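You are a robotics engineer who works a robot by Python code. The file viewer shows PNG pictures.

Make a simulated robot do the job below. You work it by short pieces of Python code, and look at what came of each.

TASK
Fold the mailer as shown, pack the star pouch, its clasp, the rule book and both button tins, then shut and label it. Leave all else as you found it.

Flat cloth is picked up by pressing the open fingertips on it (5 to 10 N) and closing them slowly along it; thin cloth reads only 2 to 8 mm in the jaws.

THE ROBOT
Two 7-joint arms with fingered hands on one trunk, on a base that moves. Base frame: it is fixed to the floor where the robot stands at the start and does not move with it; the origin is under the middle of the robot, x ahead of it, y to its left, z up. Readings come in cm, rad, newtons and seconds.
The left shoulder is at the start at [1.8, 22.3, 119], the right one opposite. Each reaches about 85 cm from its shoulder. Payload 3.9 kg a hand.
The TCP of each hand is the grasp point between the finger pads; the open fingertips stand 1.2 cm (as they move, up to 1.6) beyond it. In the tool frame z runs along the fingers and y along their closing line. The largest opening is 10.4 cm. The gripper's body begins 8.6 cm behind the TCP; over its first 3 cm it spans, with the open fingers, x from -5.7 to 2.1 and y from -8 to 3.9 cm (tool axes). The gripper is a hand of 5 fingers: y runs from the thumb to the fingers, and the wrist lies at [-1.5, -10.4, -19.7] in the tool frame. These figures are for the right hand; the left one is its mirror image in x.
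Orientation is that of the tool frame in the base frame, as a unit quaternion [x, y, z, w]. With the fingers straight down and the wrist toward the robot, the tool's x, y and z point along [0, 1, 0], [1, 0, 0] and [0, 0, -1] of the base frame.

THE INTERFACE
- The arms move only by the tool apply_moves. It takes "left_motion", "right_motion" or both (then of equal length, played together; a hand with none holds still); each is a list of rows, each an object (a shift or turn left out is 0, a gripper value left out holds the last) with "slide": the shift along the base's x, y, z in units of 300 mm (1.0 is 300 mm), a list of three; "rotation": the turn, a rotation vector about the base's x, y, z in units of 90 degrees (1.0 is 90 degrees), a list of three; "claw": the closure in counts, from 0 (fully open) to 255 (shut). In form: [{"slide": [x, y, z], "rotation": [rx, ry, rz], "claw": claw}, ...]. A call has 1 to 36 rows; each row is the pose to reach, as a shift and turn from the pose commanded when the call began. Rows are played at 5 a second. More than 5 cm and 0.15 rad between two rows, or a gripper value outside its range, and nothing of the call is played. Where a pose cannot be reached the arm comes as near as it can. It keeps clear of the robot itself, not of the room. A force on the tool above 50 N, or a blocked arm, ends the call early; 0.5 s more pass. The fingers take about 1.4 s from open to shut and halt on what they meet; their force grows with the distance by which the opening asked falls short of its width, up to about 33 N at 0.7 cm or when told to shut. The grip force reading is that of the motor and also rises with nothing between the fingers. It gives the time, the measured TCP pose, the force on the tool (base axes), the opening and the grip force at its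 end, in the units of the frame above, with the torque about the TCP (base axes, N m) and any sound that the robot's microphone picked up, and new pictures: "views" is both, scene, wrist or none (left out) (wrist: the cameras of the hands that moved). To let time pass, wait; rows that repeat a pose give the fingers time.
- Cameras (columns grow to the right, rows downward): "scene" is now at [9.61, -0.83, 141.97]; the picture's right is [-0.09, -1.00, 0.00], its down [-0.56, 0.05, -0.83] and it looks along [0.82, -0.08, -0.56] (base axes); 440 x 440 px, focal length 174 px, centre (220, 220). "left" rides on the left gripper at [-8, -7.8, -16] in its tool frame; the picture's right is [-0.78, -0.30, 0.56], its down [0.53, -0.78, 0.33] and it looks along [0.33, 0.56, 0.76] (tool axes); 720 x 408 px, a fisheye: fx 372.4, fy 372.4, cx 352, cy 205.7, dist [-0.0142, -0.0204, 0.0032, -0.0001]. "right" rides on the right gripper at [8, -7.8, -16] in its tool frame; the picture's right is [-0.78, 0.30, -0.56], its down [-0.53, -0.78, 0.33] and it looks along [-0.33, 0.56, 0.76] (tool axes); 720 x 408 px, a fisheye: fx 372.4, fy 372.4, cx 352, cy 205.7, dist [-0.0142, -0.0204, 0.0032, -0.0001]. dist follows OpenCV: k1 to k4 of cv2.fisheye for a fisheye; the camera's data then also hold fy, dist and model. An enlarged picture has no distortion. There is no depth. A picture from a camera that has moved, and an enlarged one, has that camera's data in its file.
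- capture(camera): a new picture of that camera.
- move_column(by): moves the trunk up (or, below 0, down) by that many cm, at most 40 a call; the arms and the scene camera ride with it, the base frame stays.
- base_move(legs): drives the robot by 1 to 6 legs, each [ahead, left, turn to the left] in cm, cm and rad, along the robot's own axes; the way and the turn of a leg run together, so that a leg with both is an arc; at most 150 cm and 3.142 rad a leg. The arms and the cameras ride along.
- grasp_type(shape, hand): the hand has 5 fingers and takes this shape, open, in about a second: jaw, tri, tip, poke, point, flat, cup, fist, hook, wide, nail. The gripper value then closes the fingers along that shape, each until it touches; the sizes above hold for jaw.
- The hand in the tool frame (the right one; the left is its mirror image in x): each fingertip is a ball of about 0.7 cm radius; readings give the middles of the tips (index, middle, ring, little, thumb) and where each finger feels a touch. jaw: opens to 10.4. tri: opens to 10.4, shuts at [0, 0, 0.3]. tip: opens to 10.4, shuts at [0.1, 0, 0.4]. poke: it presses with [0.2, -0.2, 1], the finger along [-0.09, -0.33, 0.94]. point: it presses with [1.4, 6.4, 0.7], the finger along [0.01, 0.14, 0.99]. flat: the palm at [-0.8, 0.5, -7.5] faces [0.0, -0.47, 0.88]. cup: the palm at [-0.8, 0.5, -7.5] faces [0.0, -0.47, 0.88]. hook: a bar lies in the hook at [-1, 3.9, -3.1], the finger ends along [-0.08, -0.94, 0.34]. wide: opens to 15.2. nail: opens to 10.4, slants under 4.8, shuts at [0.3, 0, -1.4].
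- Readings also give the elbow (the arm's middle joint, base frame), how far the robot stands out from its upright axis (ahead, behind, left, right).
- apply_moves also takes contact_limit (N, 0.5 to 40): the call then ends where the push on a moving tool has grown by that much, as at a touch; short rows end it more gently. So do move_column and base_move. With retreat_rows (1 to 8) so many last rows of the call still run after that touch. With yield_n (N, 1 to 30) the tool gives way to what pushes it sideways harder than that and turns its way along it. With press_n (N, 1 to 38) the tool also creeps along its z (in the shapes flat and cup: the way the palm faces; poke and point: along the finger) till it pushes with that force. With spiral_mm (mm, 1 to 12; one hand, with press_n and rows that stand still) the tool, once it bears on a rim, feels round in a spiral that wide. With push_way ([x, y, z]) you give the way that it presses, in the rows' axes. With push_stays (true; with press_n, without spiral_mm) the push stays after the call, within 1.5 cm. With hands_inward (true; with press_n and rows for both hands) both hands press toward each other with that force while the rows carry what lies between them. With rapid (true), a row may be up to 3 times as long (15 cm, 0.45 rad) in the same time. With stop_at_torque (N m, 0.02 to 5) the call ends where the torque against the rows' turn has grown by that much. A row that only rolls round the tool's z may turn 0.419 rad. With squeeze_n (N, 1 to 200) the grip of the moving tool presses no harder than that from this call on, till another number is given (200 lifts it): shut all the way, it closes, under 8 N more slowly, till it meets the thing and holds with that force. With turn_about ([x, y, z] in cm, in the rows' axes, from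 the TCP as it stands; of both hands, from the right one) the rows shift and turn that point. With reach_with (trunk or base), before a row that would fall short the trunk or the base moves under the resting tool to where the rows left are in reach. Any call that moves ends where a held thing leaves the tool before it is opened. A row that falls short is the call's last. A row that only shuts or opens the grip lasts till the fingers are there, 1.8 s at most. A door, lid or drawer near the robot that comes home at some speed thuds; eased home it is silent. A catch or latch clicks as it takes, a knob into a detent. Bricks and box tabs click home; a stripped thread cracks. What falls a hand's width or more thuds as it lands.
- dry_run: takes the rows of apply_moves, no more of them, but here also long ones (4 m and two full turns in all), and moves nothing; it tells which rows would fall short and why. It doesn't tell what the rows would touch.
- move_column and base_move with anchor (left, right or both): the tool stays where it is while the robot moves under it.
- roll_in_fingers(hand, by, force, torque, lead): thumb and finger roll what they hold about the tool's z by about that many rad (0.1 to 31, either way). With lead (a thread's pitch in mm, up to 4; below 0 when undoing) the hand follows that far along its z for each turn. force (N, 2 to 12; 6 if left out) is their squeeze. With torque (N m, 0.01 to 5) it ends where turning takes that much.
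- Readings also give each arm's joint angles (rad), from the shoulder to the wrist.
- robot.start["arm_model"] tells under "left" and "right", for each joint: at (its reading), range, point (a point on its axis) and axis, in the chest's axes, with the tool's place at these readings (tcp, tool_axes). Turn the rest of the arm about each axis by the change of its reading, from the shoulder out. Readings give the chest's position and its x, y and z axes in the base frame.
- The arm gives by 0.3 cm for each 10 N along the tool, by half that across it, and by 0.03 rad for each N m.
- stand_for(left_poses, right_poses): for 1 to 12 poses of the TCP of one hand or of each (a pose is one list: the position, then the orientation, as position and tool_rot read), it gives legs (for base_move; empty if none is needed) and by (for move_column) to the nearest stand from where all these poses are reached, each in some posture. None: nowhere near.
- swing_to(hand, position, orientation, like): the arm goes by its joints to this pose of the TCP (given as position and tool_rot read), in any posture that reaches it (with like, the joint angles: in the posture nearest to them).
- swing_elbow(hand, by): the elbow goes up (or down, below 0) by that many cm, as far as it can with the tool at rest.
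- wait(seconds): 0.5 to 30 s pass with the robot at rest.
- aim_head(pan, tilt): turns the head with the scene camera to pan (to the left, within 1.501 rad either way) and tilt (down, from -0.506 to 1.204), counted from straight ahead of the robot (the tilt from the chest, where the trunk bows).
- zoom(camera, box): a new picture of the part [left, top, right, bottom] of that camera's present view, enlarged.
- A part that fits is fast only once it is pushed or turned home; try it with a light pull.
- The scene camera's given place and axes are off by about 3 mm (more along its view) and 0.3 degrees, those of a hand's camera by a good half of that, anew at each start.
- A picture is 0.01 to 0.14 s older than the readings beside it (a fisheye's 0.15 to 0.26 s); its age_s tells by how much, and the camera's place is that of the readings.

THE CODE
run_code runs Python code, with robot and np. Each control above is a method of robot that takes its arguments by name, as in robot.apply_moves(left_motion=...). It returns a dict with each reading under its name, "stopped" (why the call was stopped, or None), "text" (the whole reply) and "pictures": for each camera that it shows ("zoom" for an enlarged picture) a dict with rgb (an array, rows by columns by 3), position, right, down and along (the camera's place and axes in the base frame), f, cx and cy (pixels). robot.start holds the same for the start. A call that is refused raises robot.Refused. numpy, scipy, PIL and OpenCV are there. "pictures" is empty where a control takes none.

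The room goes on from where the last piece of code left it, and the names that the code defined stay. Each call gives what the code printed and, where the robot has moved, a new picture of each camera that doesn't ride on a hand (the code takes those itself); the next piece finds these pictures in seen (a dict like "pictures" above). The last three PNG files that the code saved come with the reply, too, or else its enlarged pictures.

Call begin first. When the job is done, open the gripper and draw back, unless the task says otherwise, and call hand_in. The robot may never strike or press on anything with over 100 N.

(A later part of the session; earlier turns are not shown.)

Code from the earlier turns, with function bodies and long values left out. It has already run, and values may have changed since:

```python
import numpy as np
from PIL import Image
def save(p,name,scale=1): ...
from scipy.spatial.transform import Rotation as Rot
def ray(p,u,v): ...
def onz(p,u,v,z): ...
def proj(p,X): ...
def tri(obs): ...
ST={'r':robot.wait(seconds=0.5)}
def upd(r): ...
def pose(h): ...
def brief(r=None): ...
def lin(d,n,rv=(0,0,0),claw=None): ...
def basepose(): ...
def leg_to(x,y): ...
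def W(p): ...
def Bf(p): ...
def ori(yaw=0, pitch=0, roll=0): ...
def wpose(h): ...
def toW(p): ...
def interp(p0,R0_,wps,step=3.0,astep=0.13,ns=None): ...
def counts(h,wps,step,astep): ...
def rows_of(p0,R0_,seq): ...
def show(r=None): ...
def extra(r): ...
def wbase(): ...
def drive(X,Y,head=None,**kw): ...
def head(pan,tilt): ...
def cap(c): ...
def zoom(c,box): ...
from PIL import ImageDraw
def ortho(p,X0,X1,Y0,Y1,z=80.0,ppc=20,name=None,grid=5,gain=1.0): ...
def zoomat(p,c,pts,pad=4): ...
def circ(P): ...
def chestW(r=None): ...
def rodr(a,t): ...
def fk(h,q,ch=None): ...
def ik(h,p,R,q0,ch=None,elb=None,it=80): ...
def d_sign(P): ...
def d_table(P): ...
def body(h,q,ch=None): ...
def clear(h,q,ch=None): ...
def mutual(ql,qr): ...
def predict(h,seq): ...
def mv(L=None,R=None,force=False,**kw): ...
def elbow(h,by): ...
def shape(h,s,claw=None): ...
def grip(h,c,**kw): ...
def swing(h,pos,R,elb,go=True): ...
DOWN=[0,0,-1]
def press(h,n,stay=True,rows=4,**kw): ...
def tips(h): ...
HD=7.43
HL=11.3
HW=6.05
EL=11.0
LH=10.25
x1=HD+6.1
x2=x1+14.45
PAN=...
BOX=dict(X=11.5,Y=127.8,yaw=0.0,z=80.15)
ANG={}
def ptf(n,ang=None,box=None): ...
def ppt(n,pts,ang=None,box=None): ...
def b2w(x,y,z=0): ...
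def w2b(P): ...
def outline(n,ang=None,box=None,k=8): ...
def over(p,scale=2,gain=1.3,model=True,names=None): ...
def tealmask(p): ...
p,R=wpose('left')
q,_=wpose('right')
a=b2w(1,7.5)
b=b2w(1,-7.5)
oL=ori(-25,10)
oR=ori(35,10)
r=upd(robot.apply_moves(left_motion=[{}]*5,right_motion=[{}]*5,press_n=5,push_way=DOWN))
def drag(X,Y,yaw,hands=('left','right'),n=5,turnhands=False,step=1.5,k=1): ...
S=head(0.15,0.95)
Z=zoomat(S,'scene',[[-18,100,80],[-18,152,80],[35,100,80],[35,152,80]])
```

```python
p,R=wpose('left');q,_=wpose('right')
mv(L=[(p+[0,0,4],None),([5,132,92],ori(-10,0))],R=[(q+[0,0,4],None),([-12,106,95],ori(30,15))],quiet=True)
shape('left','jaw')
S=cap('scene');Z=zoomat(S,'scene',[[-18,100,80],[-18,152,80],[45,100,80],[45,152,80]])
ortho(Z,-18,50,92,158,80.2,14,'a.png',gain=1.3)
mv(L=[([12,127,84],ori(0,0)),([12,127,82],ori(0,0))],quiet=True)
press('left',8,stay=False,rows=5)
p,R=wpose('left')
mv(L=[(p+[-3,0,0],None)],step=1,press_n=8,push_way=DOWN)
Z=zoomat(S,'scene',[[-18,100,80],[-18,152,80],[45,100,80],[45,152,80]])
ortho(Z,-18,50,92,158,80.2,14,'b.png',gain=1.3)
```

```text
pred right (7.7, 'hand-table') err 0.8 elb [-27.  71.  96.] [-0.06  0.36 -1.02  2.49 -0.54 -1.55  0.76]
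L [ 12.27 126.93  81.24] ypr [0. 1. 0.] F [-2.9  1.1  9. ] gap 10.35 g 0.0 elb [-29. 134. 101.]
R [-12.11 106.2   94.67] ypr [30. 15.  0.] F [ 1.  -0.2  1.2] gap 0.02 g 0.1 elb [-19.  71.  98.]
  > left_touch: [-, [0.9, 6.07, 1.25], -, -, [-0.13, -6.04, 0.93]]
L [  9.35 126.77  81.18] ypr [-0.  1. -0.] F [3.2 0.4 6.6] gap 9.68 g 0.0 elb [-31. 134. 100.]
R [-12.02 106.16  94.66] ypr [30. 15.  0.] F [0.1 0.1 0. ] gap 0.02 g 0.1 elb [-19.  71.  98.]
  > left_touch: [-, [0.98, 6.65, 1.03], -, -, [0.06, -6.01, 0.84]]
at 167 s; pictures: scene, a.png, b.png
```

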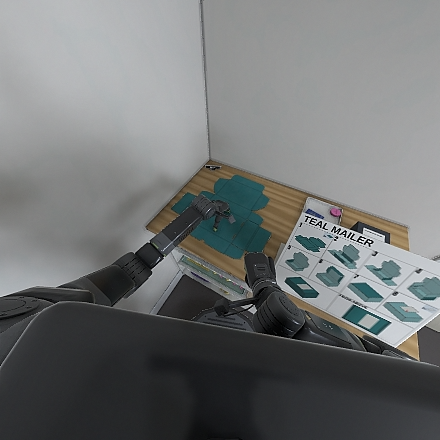

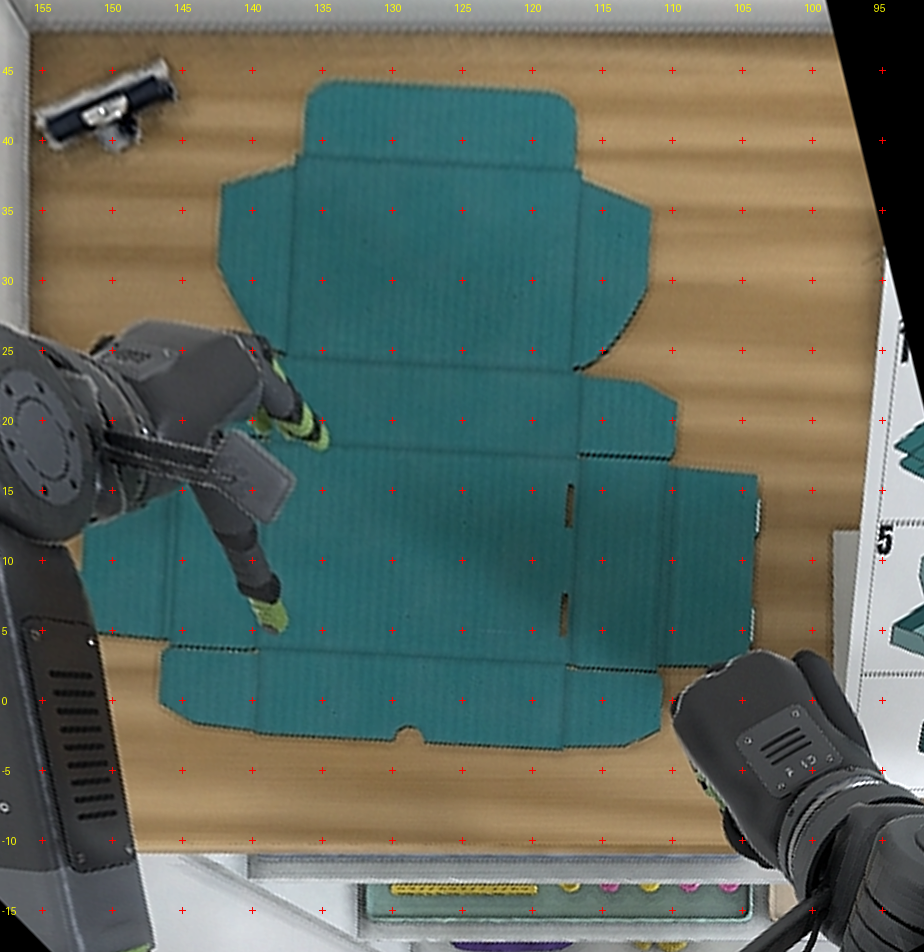

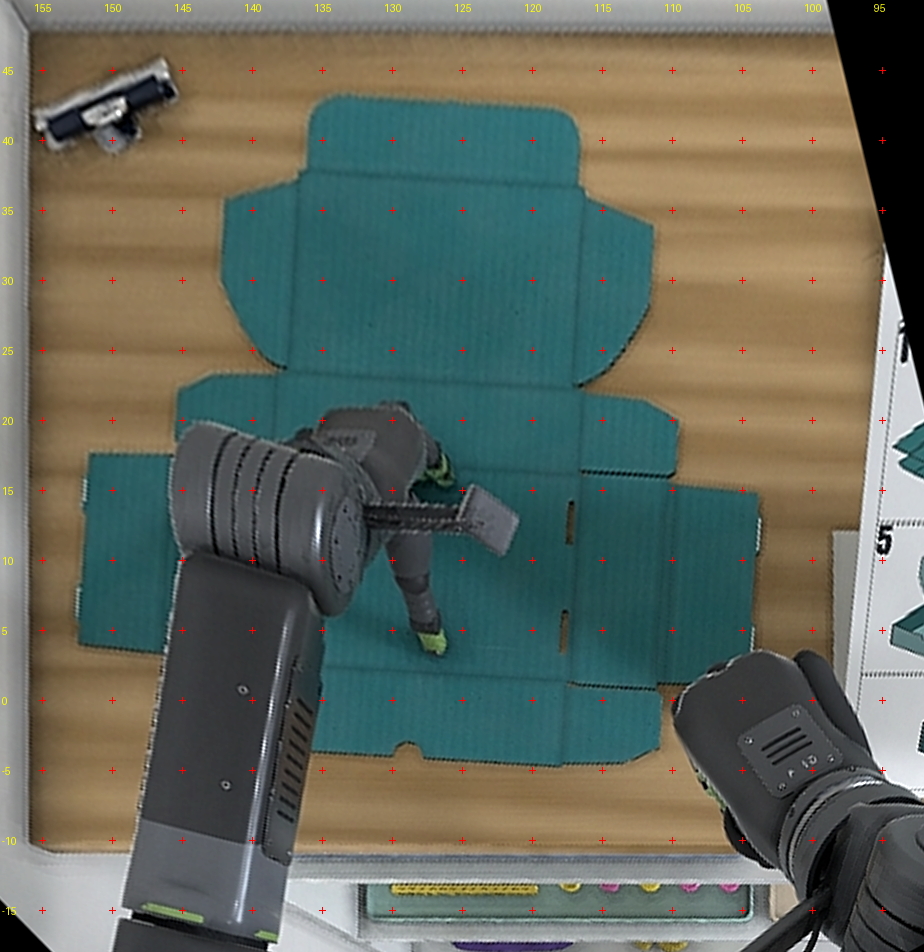

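```python
def top(name='a.png',X0=-18,X1=50,z=80.2,ppc=13):
    S=cap('scene');Z=zoomat(S,'scene',[[X0,100,80],[X0,152,80],[X1-5,100,80],[X1-5,152,80]])
    ortho(Z,X0,X1,94,158,z,ppc,name,gain=1.3); return Z
p,R=wpose('left')
mv(L=[(p+[-4,0,0],None)],step=1,press_n=5,push_way=DOWN)
Z=top()
```

```text
L [  5.26 126.84  81.32] ypr [-0.  1.  0.] F [ 1.5 -0.1  5.2] gap 9.49 g 0.0 elb [-35. 135.  99.]
R [-12.04 106.17  94.66] ypr [30. 15.  0.] F [ 1.8 -0.3  0.2] gap 0.02 g 0.0 elb [-19.  71.  98.]
  > left_touch: [-, [0.93, 5.97, 1.12], -, -, -]
at 171 s; pictures: scene, a.png
```

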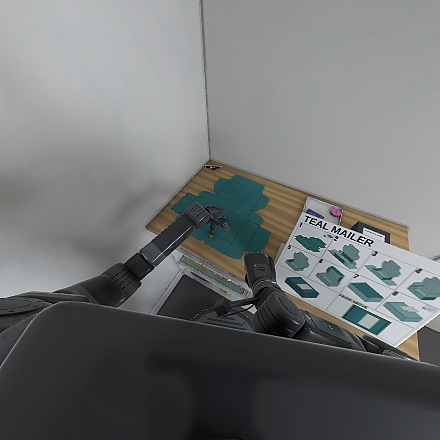

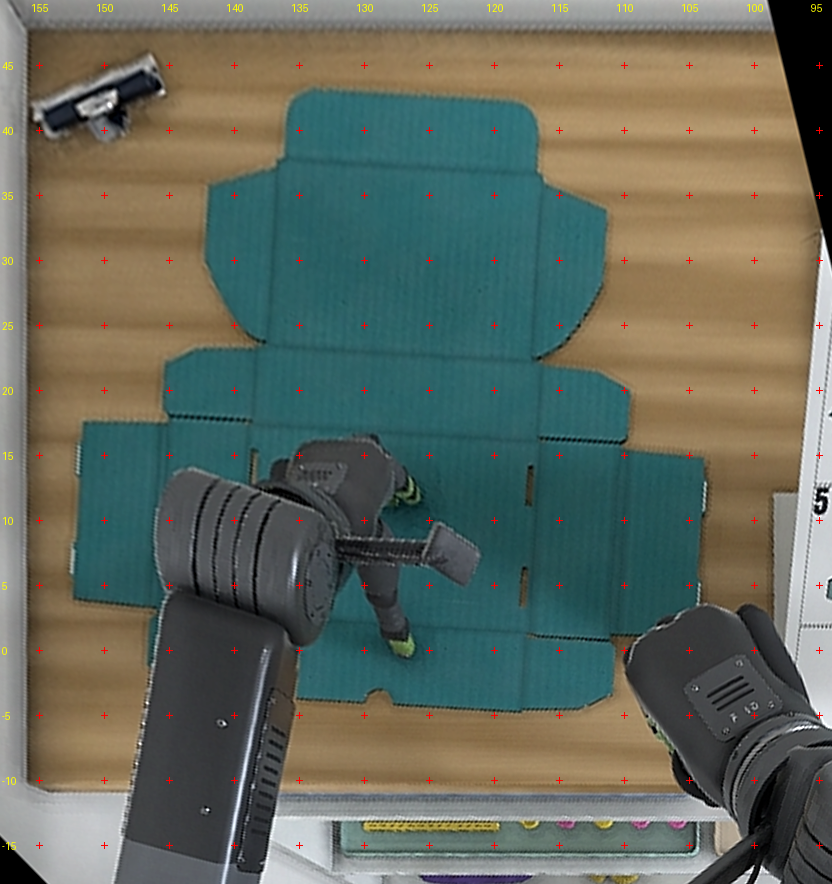

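```python
p,R=wpose('left')
mv(L=[(p+[0,0,6],None)],quiet=True)
shape('left','flat')
print(ST['r']['left_fingertips'])
mv(L=[([5,127,84],ori(0,0)),([5,127,79.8],ori(0,0))],quiet=True)
press('left',5,stay=False,rows=6)
p,R=wpose('left')
mv(L=[(p+[-4,0,0],None)],step=1,press_n=5,push_way=DOWN)
print(tips('left'))
Z=top()
```

```text
[[-1.11, 9.5, -2.24], [1.13, 10.02, -1.45], [3.22, 9.45, -1.93], [5.36, 7.15, -3.07], [-4.82, 5.25, -4.56]]
L [  4.78 127.15  78.87] ypr [-0.  0. -0.] F [0.1 0.7 2.1] gap 0.0 g 0.0 elb [-36. 135.  98.]
R [-12.04 106.19  94.66] ypr [30. 15.  0.] F [ 0.9 -0.   0.1] gap 0.02 g 0.0 elb [-19.  71.  98.]
  > left_touch: [[-1.19, 9.48, -1.57], [1.1, 10.63, -1.58], -, -, -]
L [  0.8  127.1   78.57] ypr [-0.  1. -0.] F [1.3 0.4 2.9] gap 0.0 g 0.1 elb [-39. 136.  98.]
R [-12.05 106.18  94.66] ypr [30. 15. -0.] F [ 1.  -0.2  0.3] gap 0.02 g 0.1 elb [-19.  71.  98.]
  > left_touch: [[-1.13, 9.4, -1.67], [1.12, 10.78, -1.6], -, -, -]
[[ 10.18 126.01  80.82]
 [ 11.49 128.22  80.81]
 [ 10.56 130.41  81.04]
 [  8.   132.53  81.89]
 [  6.28 122.98  83.34]]
at 177 s; pictures: scene, a.png
```

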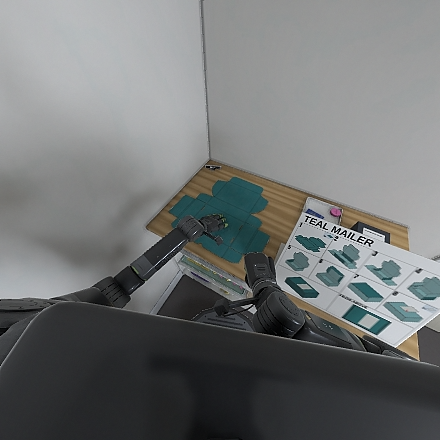

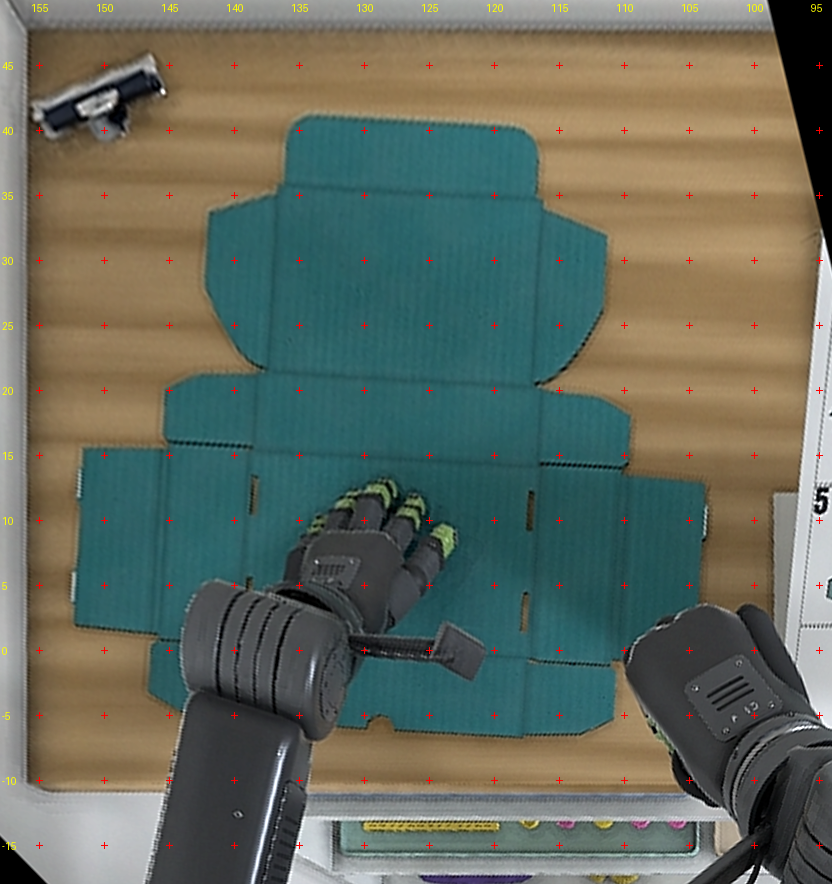

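```python
p,R=wpose('left')
mv(L=[(p+[-6,0,0],None)],step=1,press_n=5,push_way=DOWN)
print(tips('left'))
Z=top()
```

```text
L [ -5.14 127.08  78.28] ypr [-0.  1. -0.] F [ 1.5 -1.1  4.1] gap 9.57 g 0.0 elb [-45. 137.  98.]
R [-12.19 106.25  94.78] ypr [30. 15. -0.] F [ 0.5  0.6 -0.2] gap 0.02 g 0.0 elb [-19.  71.  98.]
  > left_touch: [-, [1.14, 10.87, -1.8], -, -, -]
[[  4.41 125.9   80.87]
 [  5.81 128.22  80.67]
 [  4.75 130.34  80.95]
 [  2.25 132.47  81.76]
 [  0.33 122.95  83.06]]
at 178 s; pictures: scene, a.png
```

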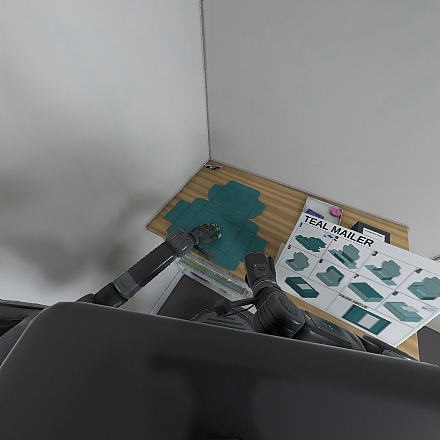

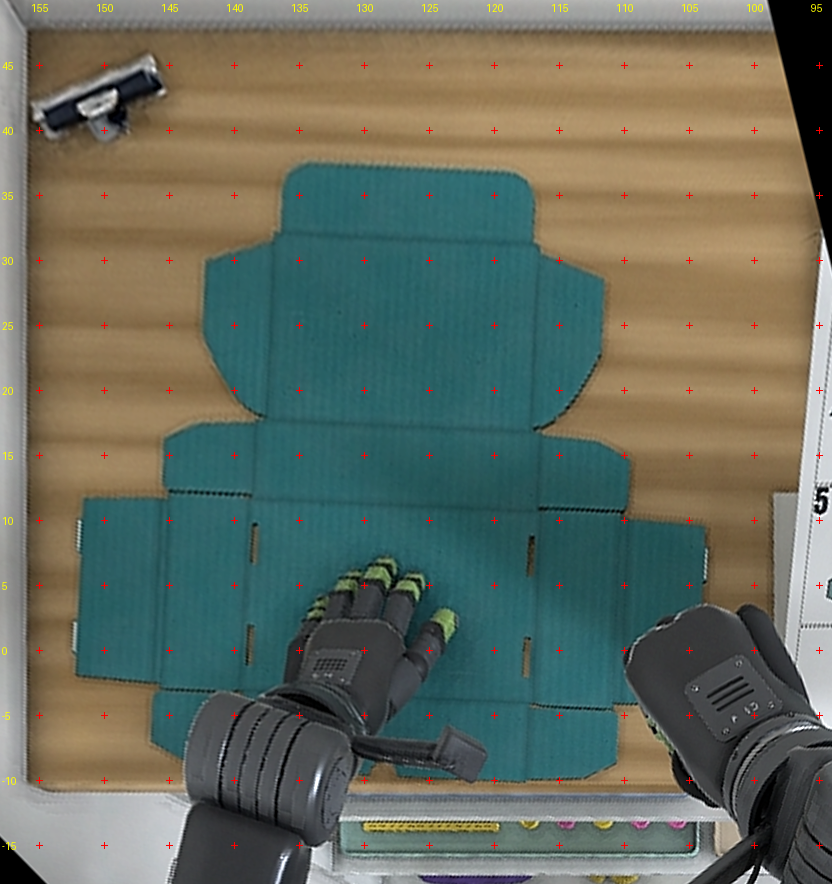

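```python
p,R=wpose('left')
mv(L=[(p+[-7.5,0,0],None)],step=1,press_n=4,push_way=DOWN)
print(tips('left'))
p,R=wpose('left')
mv(L=[(p+[0,0,5],None),([-12,143,95],ori(-10,10))],quiet=True)
Z=top(X0=-22,X1=42)
```

```text
L [-12.68 127.09  78.68] ypr [-0.  1. -0.] F [ 2.8 -0.   5.2] gap 9.57 g 0.0 elb [-52. 138.  99.]
R [-12.2  106.22  94.77] ypr [30. 15. -0.] F [ 0.1  0.5 -0.1] gap 0.02 g 0.0 elb [-19.  71.  98.]
  > left_touch: [-, [1.1, 10.48, -1.43], -, -, -]
[[ -3.14 125.91  81.33]
 [ -2.26 128.17  80.75]
 [ -2.97 130.37  81.27]
 [ -5.53 132.48  82.09]
 [ -7.24 122.96  83.49]]
pred left (-1.8, 'upper-lwall') err 0.0 elb [-55. 152. 116.] [-0.12  1.25 -0.2   2.11  1.07 -0.66  0.08]
Traceback (most recent call last):
  File "code38", line 6, in <module>
    mv(L=[(p+[0,0,5],None),([-12,143,95],ori(-10,10))],quiet=True)
    ~~^^^^^^^^^^^^^^^^^^^^^^^^^^^^^^^^^^^^^^^^^^^^^^^^^^^^^^^^^^^^
  File "code22", line 40, in mv
    if not ok and not force and not kw.get('dry'): raise RuntimeError('clearance')
                                                   ^^^^^^^^^^^^^^^^^^^^^^^^^^^^^^^
RuntimeError: clearance
at 181 s; pictures: scene
```

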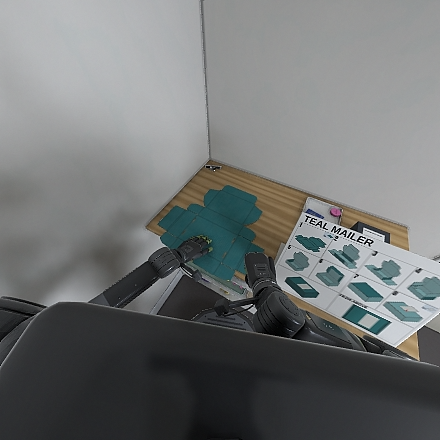

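```python
def predict(h,seq):
    q=np.array(ST['r'][h+'_joint angles']);worst=(99,'');err=0;e0=fk(h,q)[2][3];w0=fk(h,q)[2][5]
    for p,R,c in seq:
        q,e,a,P=ik(h,p,R,q,it=10)
        q,e,a,P=ik(h,p,R,q,it=25,elb=e0+0.3*(P[5]-w0));err=max(err,e,a/3);worst=min(worst,clear(h,q))
    return q,worst,round(err,1),np.round(P[3])
p,R=wpose('left')
mv(L=[(p+[0,0,5],None),([-5,141,95],ori(-10,10))])
Z=top(X0=-22,X1=42)
```

```text
L [ -5.13 141.11  94.73] ypr [-10.   9.  -0.] F [0.  0.1 0. ] gap 9.57 g 0.0 elb [-48. 149. 108.]
R [-12.09 106.1   94.76] ypr [30. 15.  0.] F [-0.7  0.4 -0.6] gap 0.02 g 0.1 elb [-19.  71.  98.]
  near: left (0.7, 'upper-lwall')
at 183 s; pictures: scene, a.png
```

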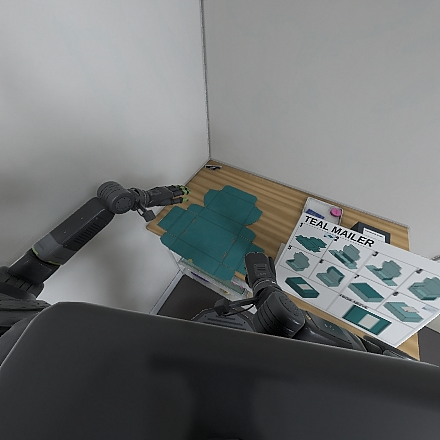

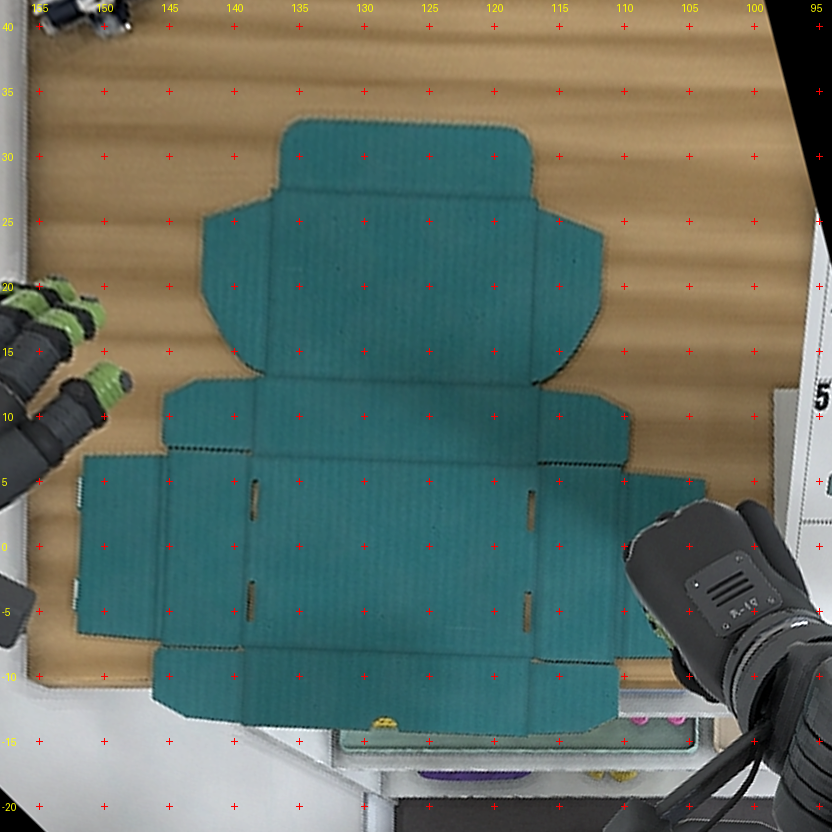

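```python
BOX.update(X=-0.75,Y=127.95,yaw=-2.0)
def predict(h,seq):
    q=np.array(ST['r'][h+'_joint angles']);worst=(99,'');err=0
    for p,R,c in seq:
        q,e,a,P=ik(h,p,R,q,it=30);err=max(err,e,a/3);worst=min(worst,clear(h,q))
    return q,worst,round(err,1),np.round(P[3])
drive(-44,96.5)
elbow('left',-6)
shape('left','nail',150)
b=b2w(3,-6)
mv(R=[([b[0]-3,b[1]-3,90],ori(35,10)),([b[0],b[1],81.8],ori(35,10))],quiet=True)
press('right',8)
```

```text
base [-44.23  96.06  20.21]
L [-10.98 136.    94.69] ypr [-10.   9.  -0.] F [ 0.8 -0.3 -0.9] gap 9.57 g 0.0 elb [-54. 144. 108.]
R [-18.1  101.15  94.79] ypr [30. 15.  0.] F [ 0.5  0.8 -0.6] gap 0.02 g 0.1 elb [-25.  65.  98.]
L [-10.96 135.99  94.64] ypr [-10.   9.  -0.] F [ 0.5 -0.3 -1.1] gap 9.57 g 0.0 elb [-53. 139. 103.]
R [-18.02 100.98  94.63] ypr [30. 15.  0.] F [0.4 0.2 0.4] gap 0.02 g 0.2 elb [-25.  65.  98.]
(10.6, 'upper-lwall') [0.147, 0.705, -0.115, 1.991, 0.897, -1.161, -0.147]
left gap 4.32 g 0.1
L [-10.97 136.02  94.59] ypr [-10.   9.  -0.] F [-0.8  0.6  0.2] gap 4.32 g 0.1 elb [-53. 139. 103.]
R [  2.02 122.28  81.33] ypr [35. 10.  0.] F [-0.2 -0.9  6.5] gap 0.02 g 0.1 elb [-17.  84. 101.]
  > right_touch: [[0.49, 0.46, 1.15], -, -, -, -]
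at 193 s; pictures: scene
```

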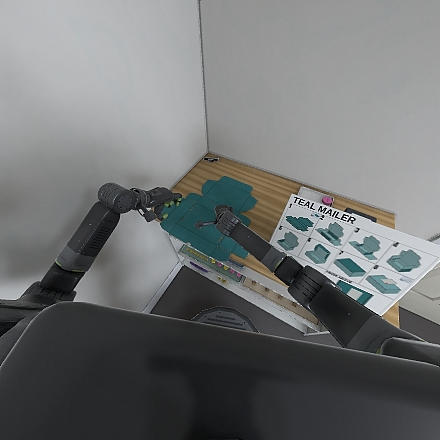

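```python
def tipl(h,i): return np.array(ST['r'][h+'_fingertips'][i],float)
def at(P,R,t): return (np.array(P,float)-R.apply(t),R)
tl=tipl('left',4); print(tl)
o=ori(-5,25)
mv(L=[at(b2w(-16,4,6),o,tl),at(b2w(-16,4,-1.05),o,tl)],quiet=True)
mv(L=[at(b2w(-12.3,4,-1.05),o,tl)],step=1)
wp=[at(ppt('F',[-HD-4.85,4,-0.9],{'F':a}),ori(-5,25-a*0.15),tl) for a in range(10,61,10)]
mv(L=wp,step=1.5)
def look(name='a.png',model=True,cams=('left','right'),pts=None):
    S=cap('scene'); Z=zoomat(S,'scene',pts if pts is not None else [b2w(x,y,z) for x in(-14,20) for y in(-18,18) for z in(0,10)])
    P={'scene':Z}; I=Image.new('RGB',(816+720,816)); I.paste(over(Z,816/440,1.2,model),(0,0))
    for i,c in enumerate(cams):
        P[c]=cap(c); I.paste(over(P[c],1,1.4,model),(816,408*i))
    I.save(name); return P
ANG['F']=60
P=look()
```

```text
[-0.18 -2.84 -1.52]
  > right_touch: [[0.54, 0.4, 1.13], -, -, -, -]
L [ -9.68 132.07  78.93] ypr [-5. 25.  0.] F [-0.9  0.1  0.1] gap 4.32 g 0.1 elb [-57. 131.  98.]
R [  2.01 122.27  81.31] ypr [35. 10.  0.] F [ 0.9 -1.2  8.9] gap 0.02 g 0.0 elb [-17.  84. 101.]
  > left_touch: [-, -, -, -, [0.3, -4.02, -3.05]]
  > right_touch: [[0.45, 0.4, 1.17], -, -, -, -]
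L [ -8.1  132.57  83.25] ypr [-5. 16.  0.] F [-6.4  4.4 -1.3] gap 4.26 g 0.0 elb [-53. 131.  97.]
R [  2.19 122.14  82.09] ypr [35. 11.  0.] F [ 3.9 -2.5 10.9] gap 0.02 g 0.1 elb [-17.  84. 101.]
  > left_touch: [-, -, -, -, [0.4, -4.15, -3.13]]
  > right_touch: [[0.31, 0.84, 1.19], -, -, -, -]
at 198 s; pictures: scene, a.png
```

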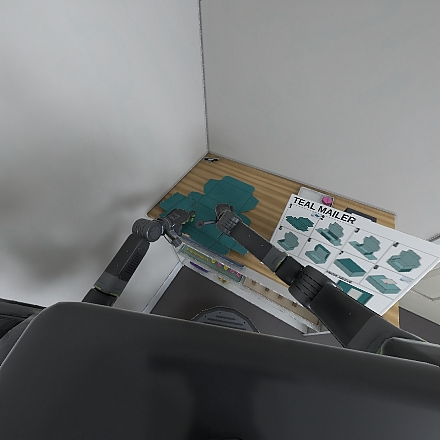

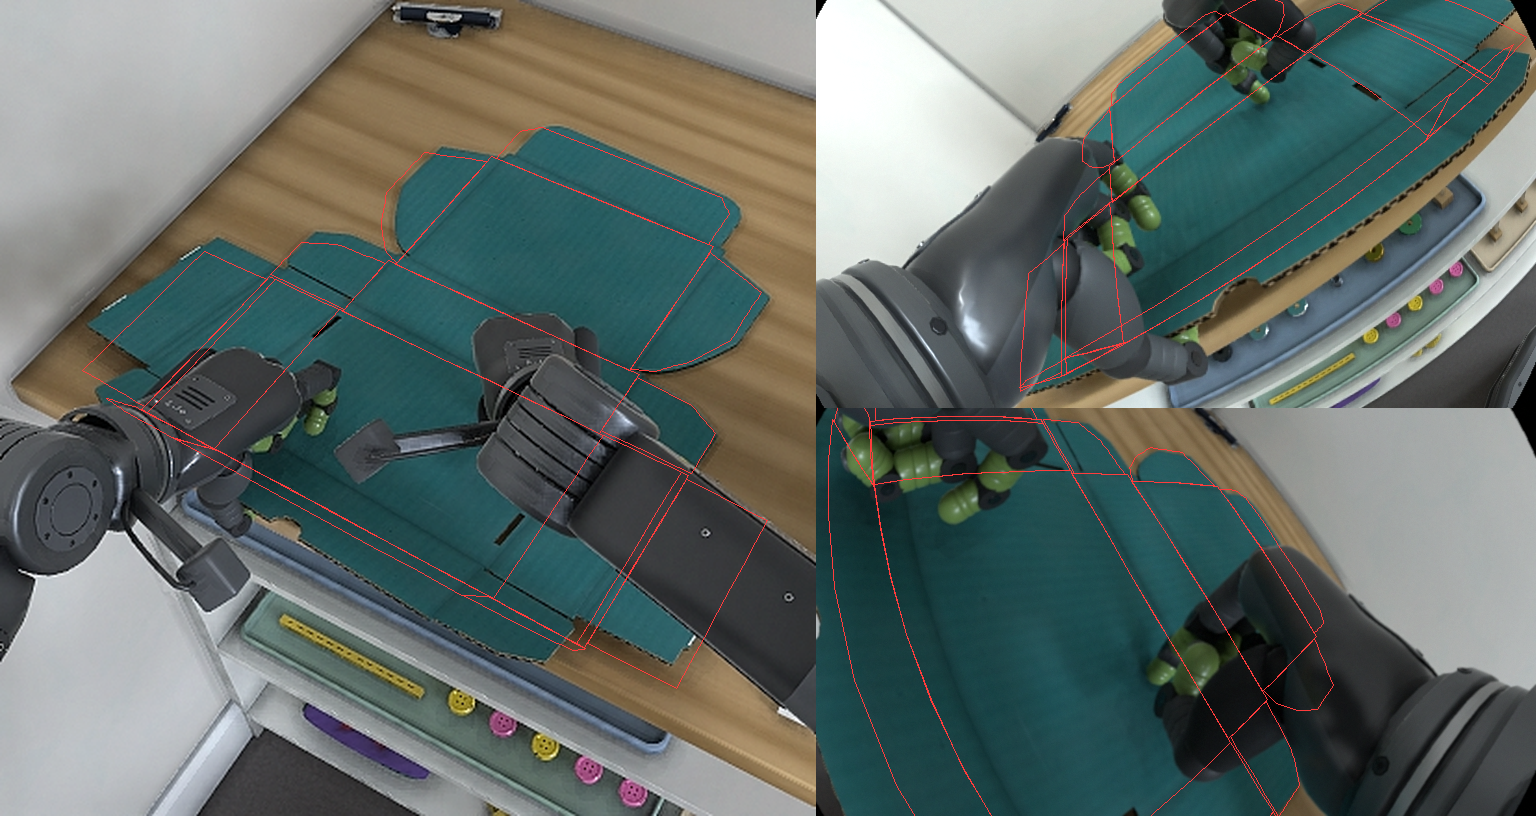

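```python
wp=[at(ppt('F',[-HD-5.3,4,-1.0],{'F':a}),ori(-5,25-a*0.15),tl) for a in (40,20,0)]+[at(b2w(-16,4,-1.05),ori(-5,25),tl)]
mv(L=wp,step=1.5)
ANG['F']=0
P=look()
```

```text
L [-13.27 132.06  78.8 ] ypr [-5. 25.  0.] F [1.  0.1 0.5] gap 4.33 g 0.0 elb [-60. 131.  99.]
R [  2.   122.23  81.34] ypr [35. 10.  0.] F [ 0.9 -1.9  8.1] gap 0.02 g 0.0 elb [-18.  84. 101.]
  > right_touch: [[0.48, 0.18, 1.04], -, -, -, -]
at 200 s; pictures: scene, a.png
```

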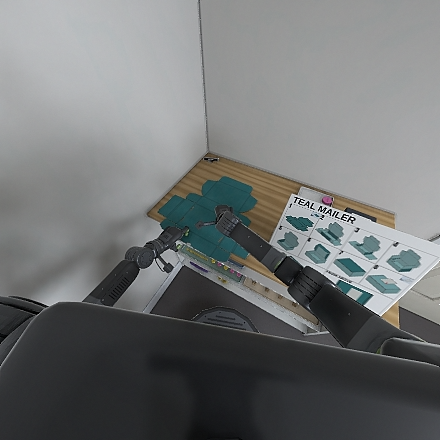

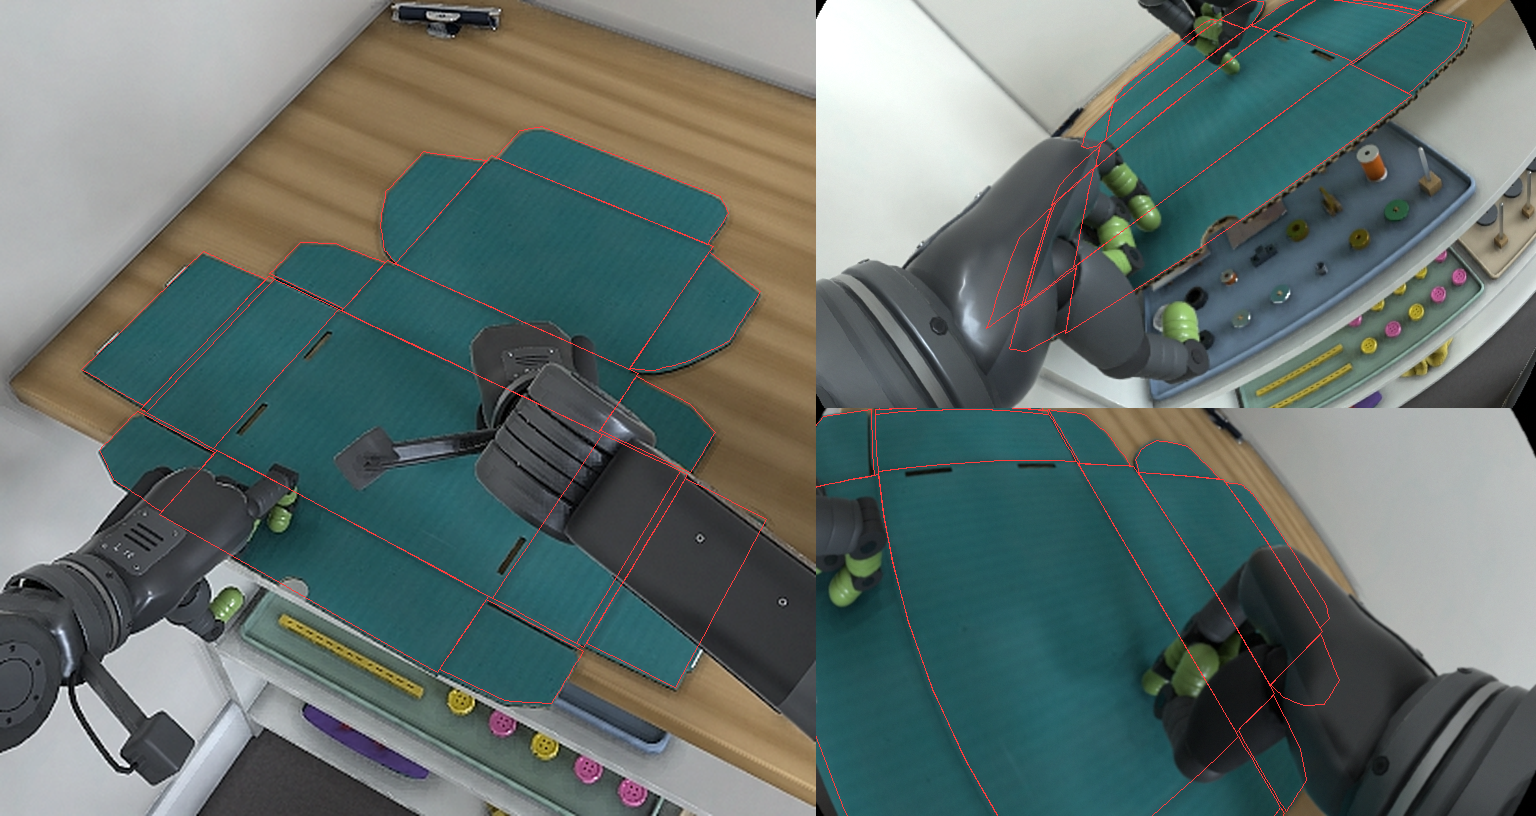

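```python
q,R=wpose('right')
b=b2w(-5.2,-4)
mv(R=[(q+[0,0,2],None),([b[0],b[1],83],ori(75,5)),([b[0],b[1],81.7],ori(75,5))],quiet=True)
press('right',14,rows=5)
o=ori(-5,42)
mv(L=[at(b2w(-16,5,-1.2),o,tl),at(b2w(-12.7,5,-1.2),o,tl)],step=1.5,quiet=True)
def foldF(a): return at(ppt('F',[-HD-5.0,5,-0.9],{'F':a}),ori(-5,42-a*0.3),tl)
for A in ((10,20),(30,40),(50,60)):
    mv(L=[foldF(a) for a in A],step=1.0)
ANG['F']=60
P=look()
```

```text
> right_touch: [[0.48, 0.4, 1.08], -, -, -, -]
L [-13.3  132.04  78.84] ypr [-5. 25.  0.] F [-0.4 -1.  -0.2] gap 4.33 g 0.0 elb [-60. 131.  99.]
R [ -6.13 124.22  81.33] ypr [75.  5. -0.] F [ 1.4 -0.3 13.9] gap 0.02 g 0.1 elb [-13.  82. 104.]
  > right_touch: [[0.51, 0.19, 1.02], -, -, -, -]
  > right_touch: [[0.51, 0.22, 0.99], -, -, -, -]
L [ -9.94 133.34  81.23] ypr [-5. 36.  0.] F [-1.1  1.3 -4.9] gap 4.29 g 0.1 elb [-57. 138. 103.]
R [ -6.19 124.08  81.21] ypr [75.  5. -0.] F [ 0.5 -3.3 14.7] gap 0.02 g 0.0 elb [-13.  82. 104.]
  > left_touch: [-, -, -, -, [-0.14, -2.54, -1.83]]
  > right_touch: [[0.53, 0.3, 1.11], -, -, -, -]
L [ -8.94 133.32  82.72] ypr [-5. 30. -0.] F [-0.9  2.  -6.6] gap 4.31 g 0.1 elb [-57. 131.  98.]
R [ -5.93 124.21  81.42] ypr [75.  5. -0.] F [-0.1 -3.9 13.4] gap 0.02 g 0.0 elb [-13.  82. 104.]
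  > left_touch: [-, -, -, -, [-0.24, -2.4, -1.68]]
  > right_touch: [[0.51, 0.56, 0.99], -, -, -, -]
L [ -8.31 133.03  83.93] ypr [-5. 24. -0.] F [-1.2  0.6 -5.3] gap 4.31 g 0.0 elb [-55. 130.  97.]
R [ -5.88 124.24  81.43] ypr [75.  5. -0.] F [ 2.4 -3.2 13.3] gap 0.02 g 0.1 elb [-13.  82. 104.]
  > left_touch: [-, -, -, -, [-0.15, -2.26, -1.53]]
  > right_touch: [[0.32, 0.56, 1.19], -, -, -, -]
at 208 s; pictures: scene, a.png
```

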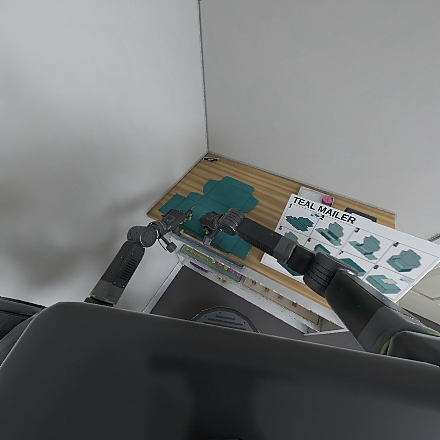

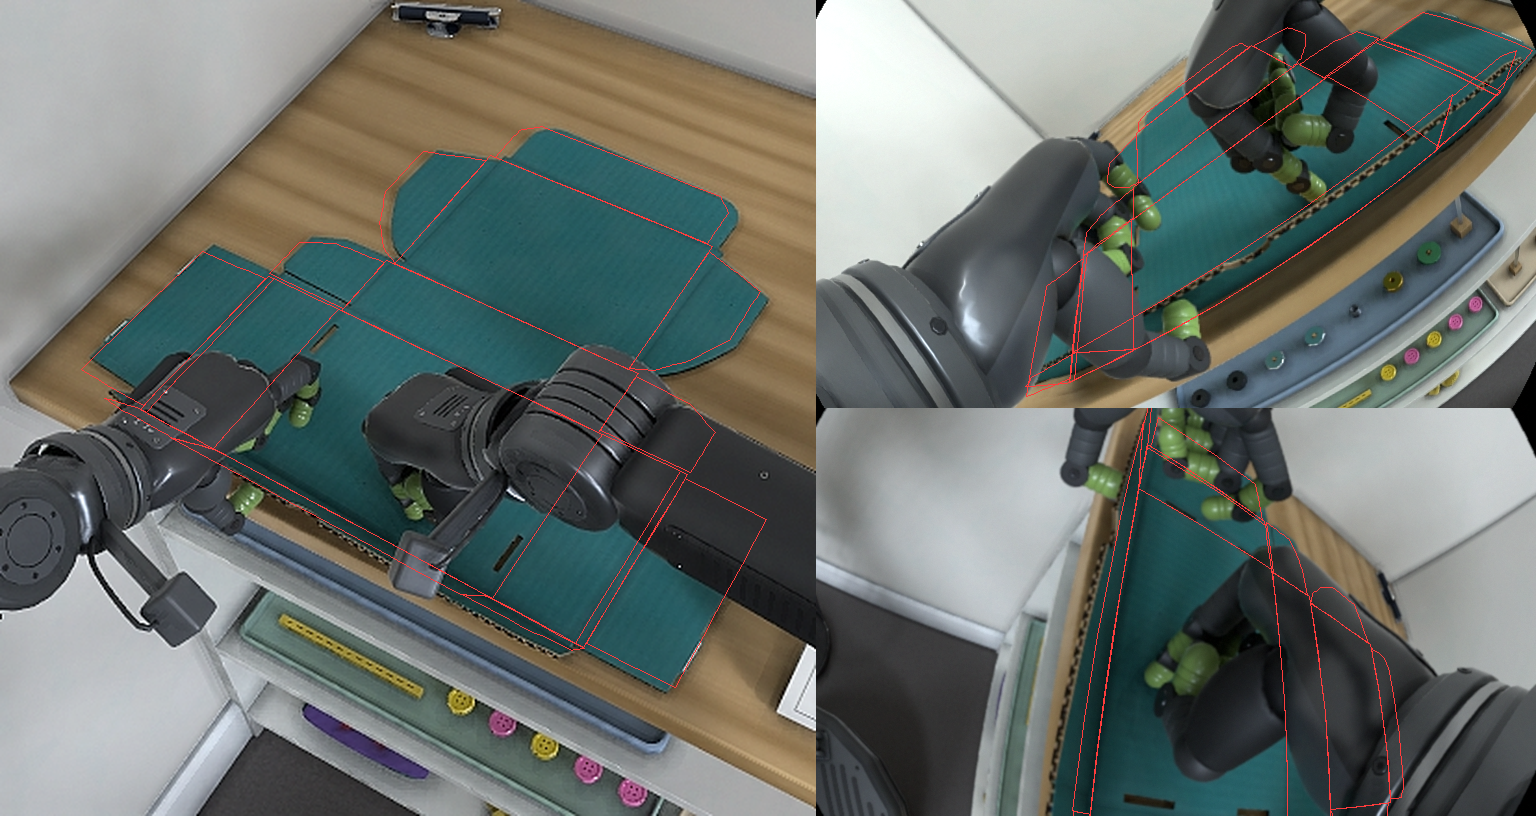

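```python
for A in ((70,),(80,),(90,)):
    mv(L=[foldF(a) for a in A],step=0.7)
ANG['F']=85
P=look('a.png')
for A in ((80,),(70,),(60,),(50,),(40,),(30,)):
    r=mv(L=[foldF(a) for a in A],step=0.7,quiet=True); print(A,W(np.array(r['left_contact_force'])))
ANG['F']=45
P=look('b.png')
```

```text
L [ -7.32 133.3   84.21] ypr [-5. 21.  0.] F [-2.7  0.1 -2.4] gap 4.34 g 0.0 elb [-53. 130.  97.]
R [ -5.88 124.12  81.4 ] ypr [75.  6. -0.] F [ 2.8  0.5 13.4] gap 0.02 g 0.1 elb [-13.  82. 104.]
  > left_touch: [-, -, -, -, [-0.16, -2.4, -1.46]]
  > right_touch: [[0.35, 0.73, 1.16], -, -, -, -]
L [ -6.62 133.28  84.43] ypr [-5. 18. -0.] F [-3.9  0.1 -2.9] gap 4.34 g 0.1 elb [-52. 130.  97.]
R [ -5.91 124.29  81.46] ypr [75.  6. -0.] F [ 4.6  3.  12.8] gap 0.02 g 0.0 elb [-13.  82. 104.]
  > left_touch: [-, -, -, -, [-0.26, -2.42, -1.52]]
  > right_touch: [[0.52, 0.54, 1.13], -, -, -, -]
L [ -5.6  132.96  84.41] ypr [-6. 15.  0.] F [-2.5  0.5 -1.4] gap 4.33 g 0.1 elb [-50. 130.  97.]
R [ -6.07 124.19  80.96] ypr [75.  5. -0.] F [ 3.8  0.4 13. ] gap 0.02 g 0.0 elb [-13.  82. 104.]
  > left_touch: [-, -, -, -, [-0.2, -2.32, -1.54]]
  > right_touch: [[0.74, -1.01, 0.62], -, -, -, -]
  > left_touch: [-, -, -, -, [-0.25, -2.36, -1.62]]
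  > right_touch: [[0.69, -0.9, 0.73], -, -, -, -]
(80,) [-1.56 -0.5  -1.9 ]
  > left_touch: [-, -, -, -, [-0.15, -2.31, -1.67]]
  > right_touch: [[0.74, -0.96, 0.72], -, -, -, -]
(70,) [-0.7  -0.17 -0.1 ]
  > right_touch: [[0.69, -0.97, 0.69], -, -, -, -]
(60,) [ 0.21 -0.29 -0.8 ]
  > right_touch: [[0.73, -0.8, 0.7], -, -, -, -]
(50,) [-0.62  0.33 -0.9 ]
  > right_touch: [[0.49, -0.05, 0.85], -, -, -, -]
(40,) [ 0.38 -0.14 -0.3 ]
  > left_touch: [-, [1.06, -0.17, -2.46], -, -, -]
  > right_touch: [[0.41, 1.21, 1.17], -, -, -, -]
(30,) [-0.15 -0.69  0.2 ]
at 217 s; pictures: scene, a.png, b.png
```

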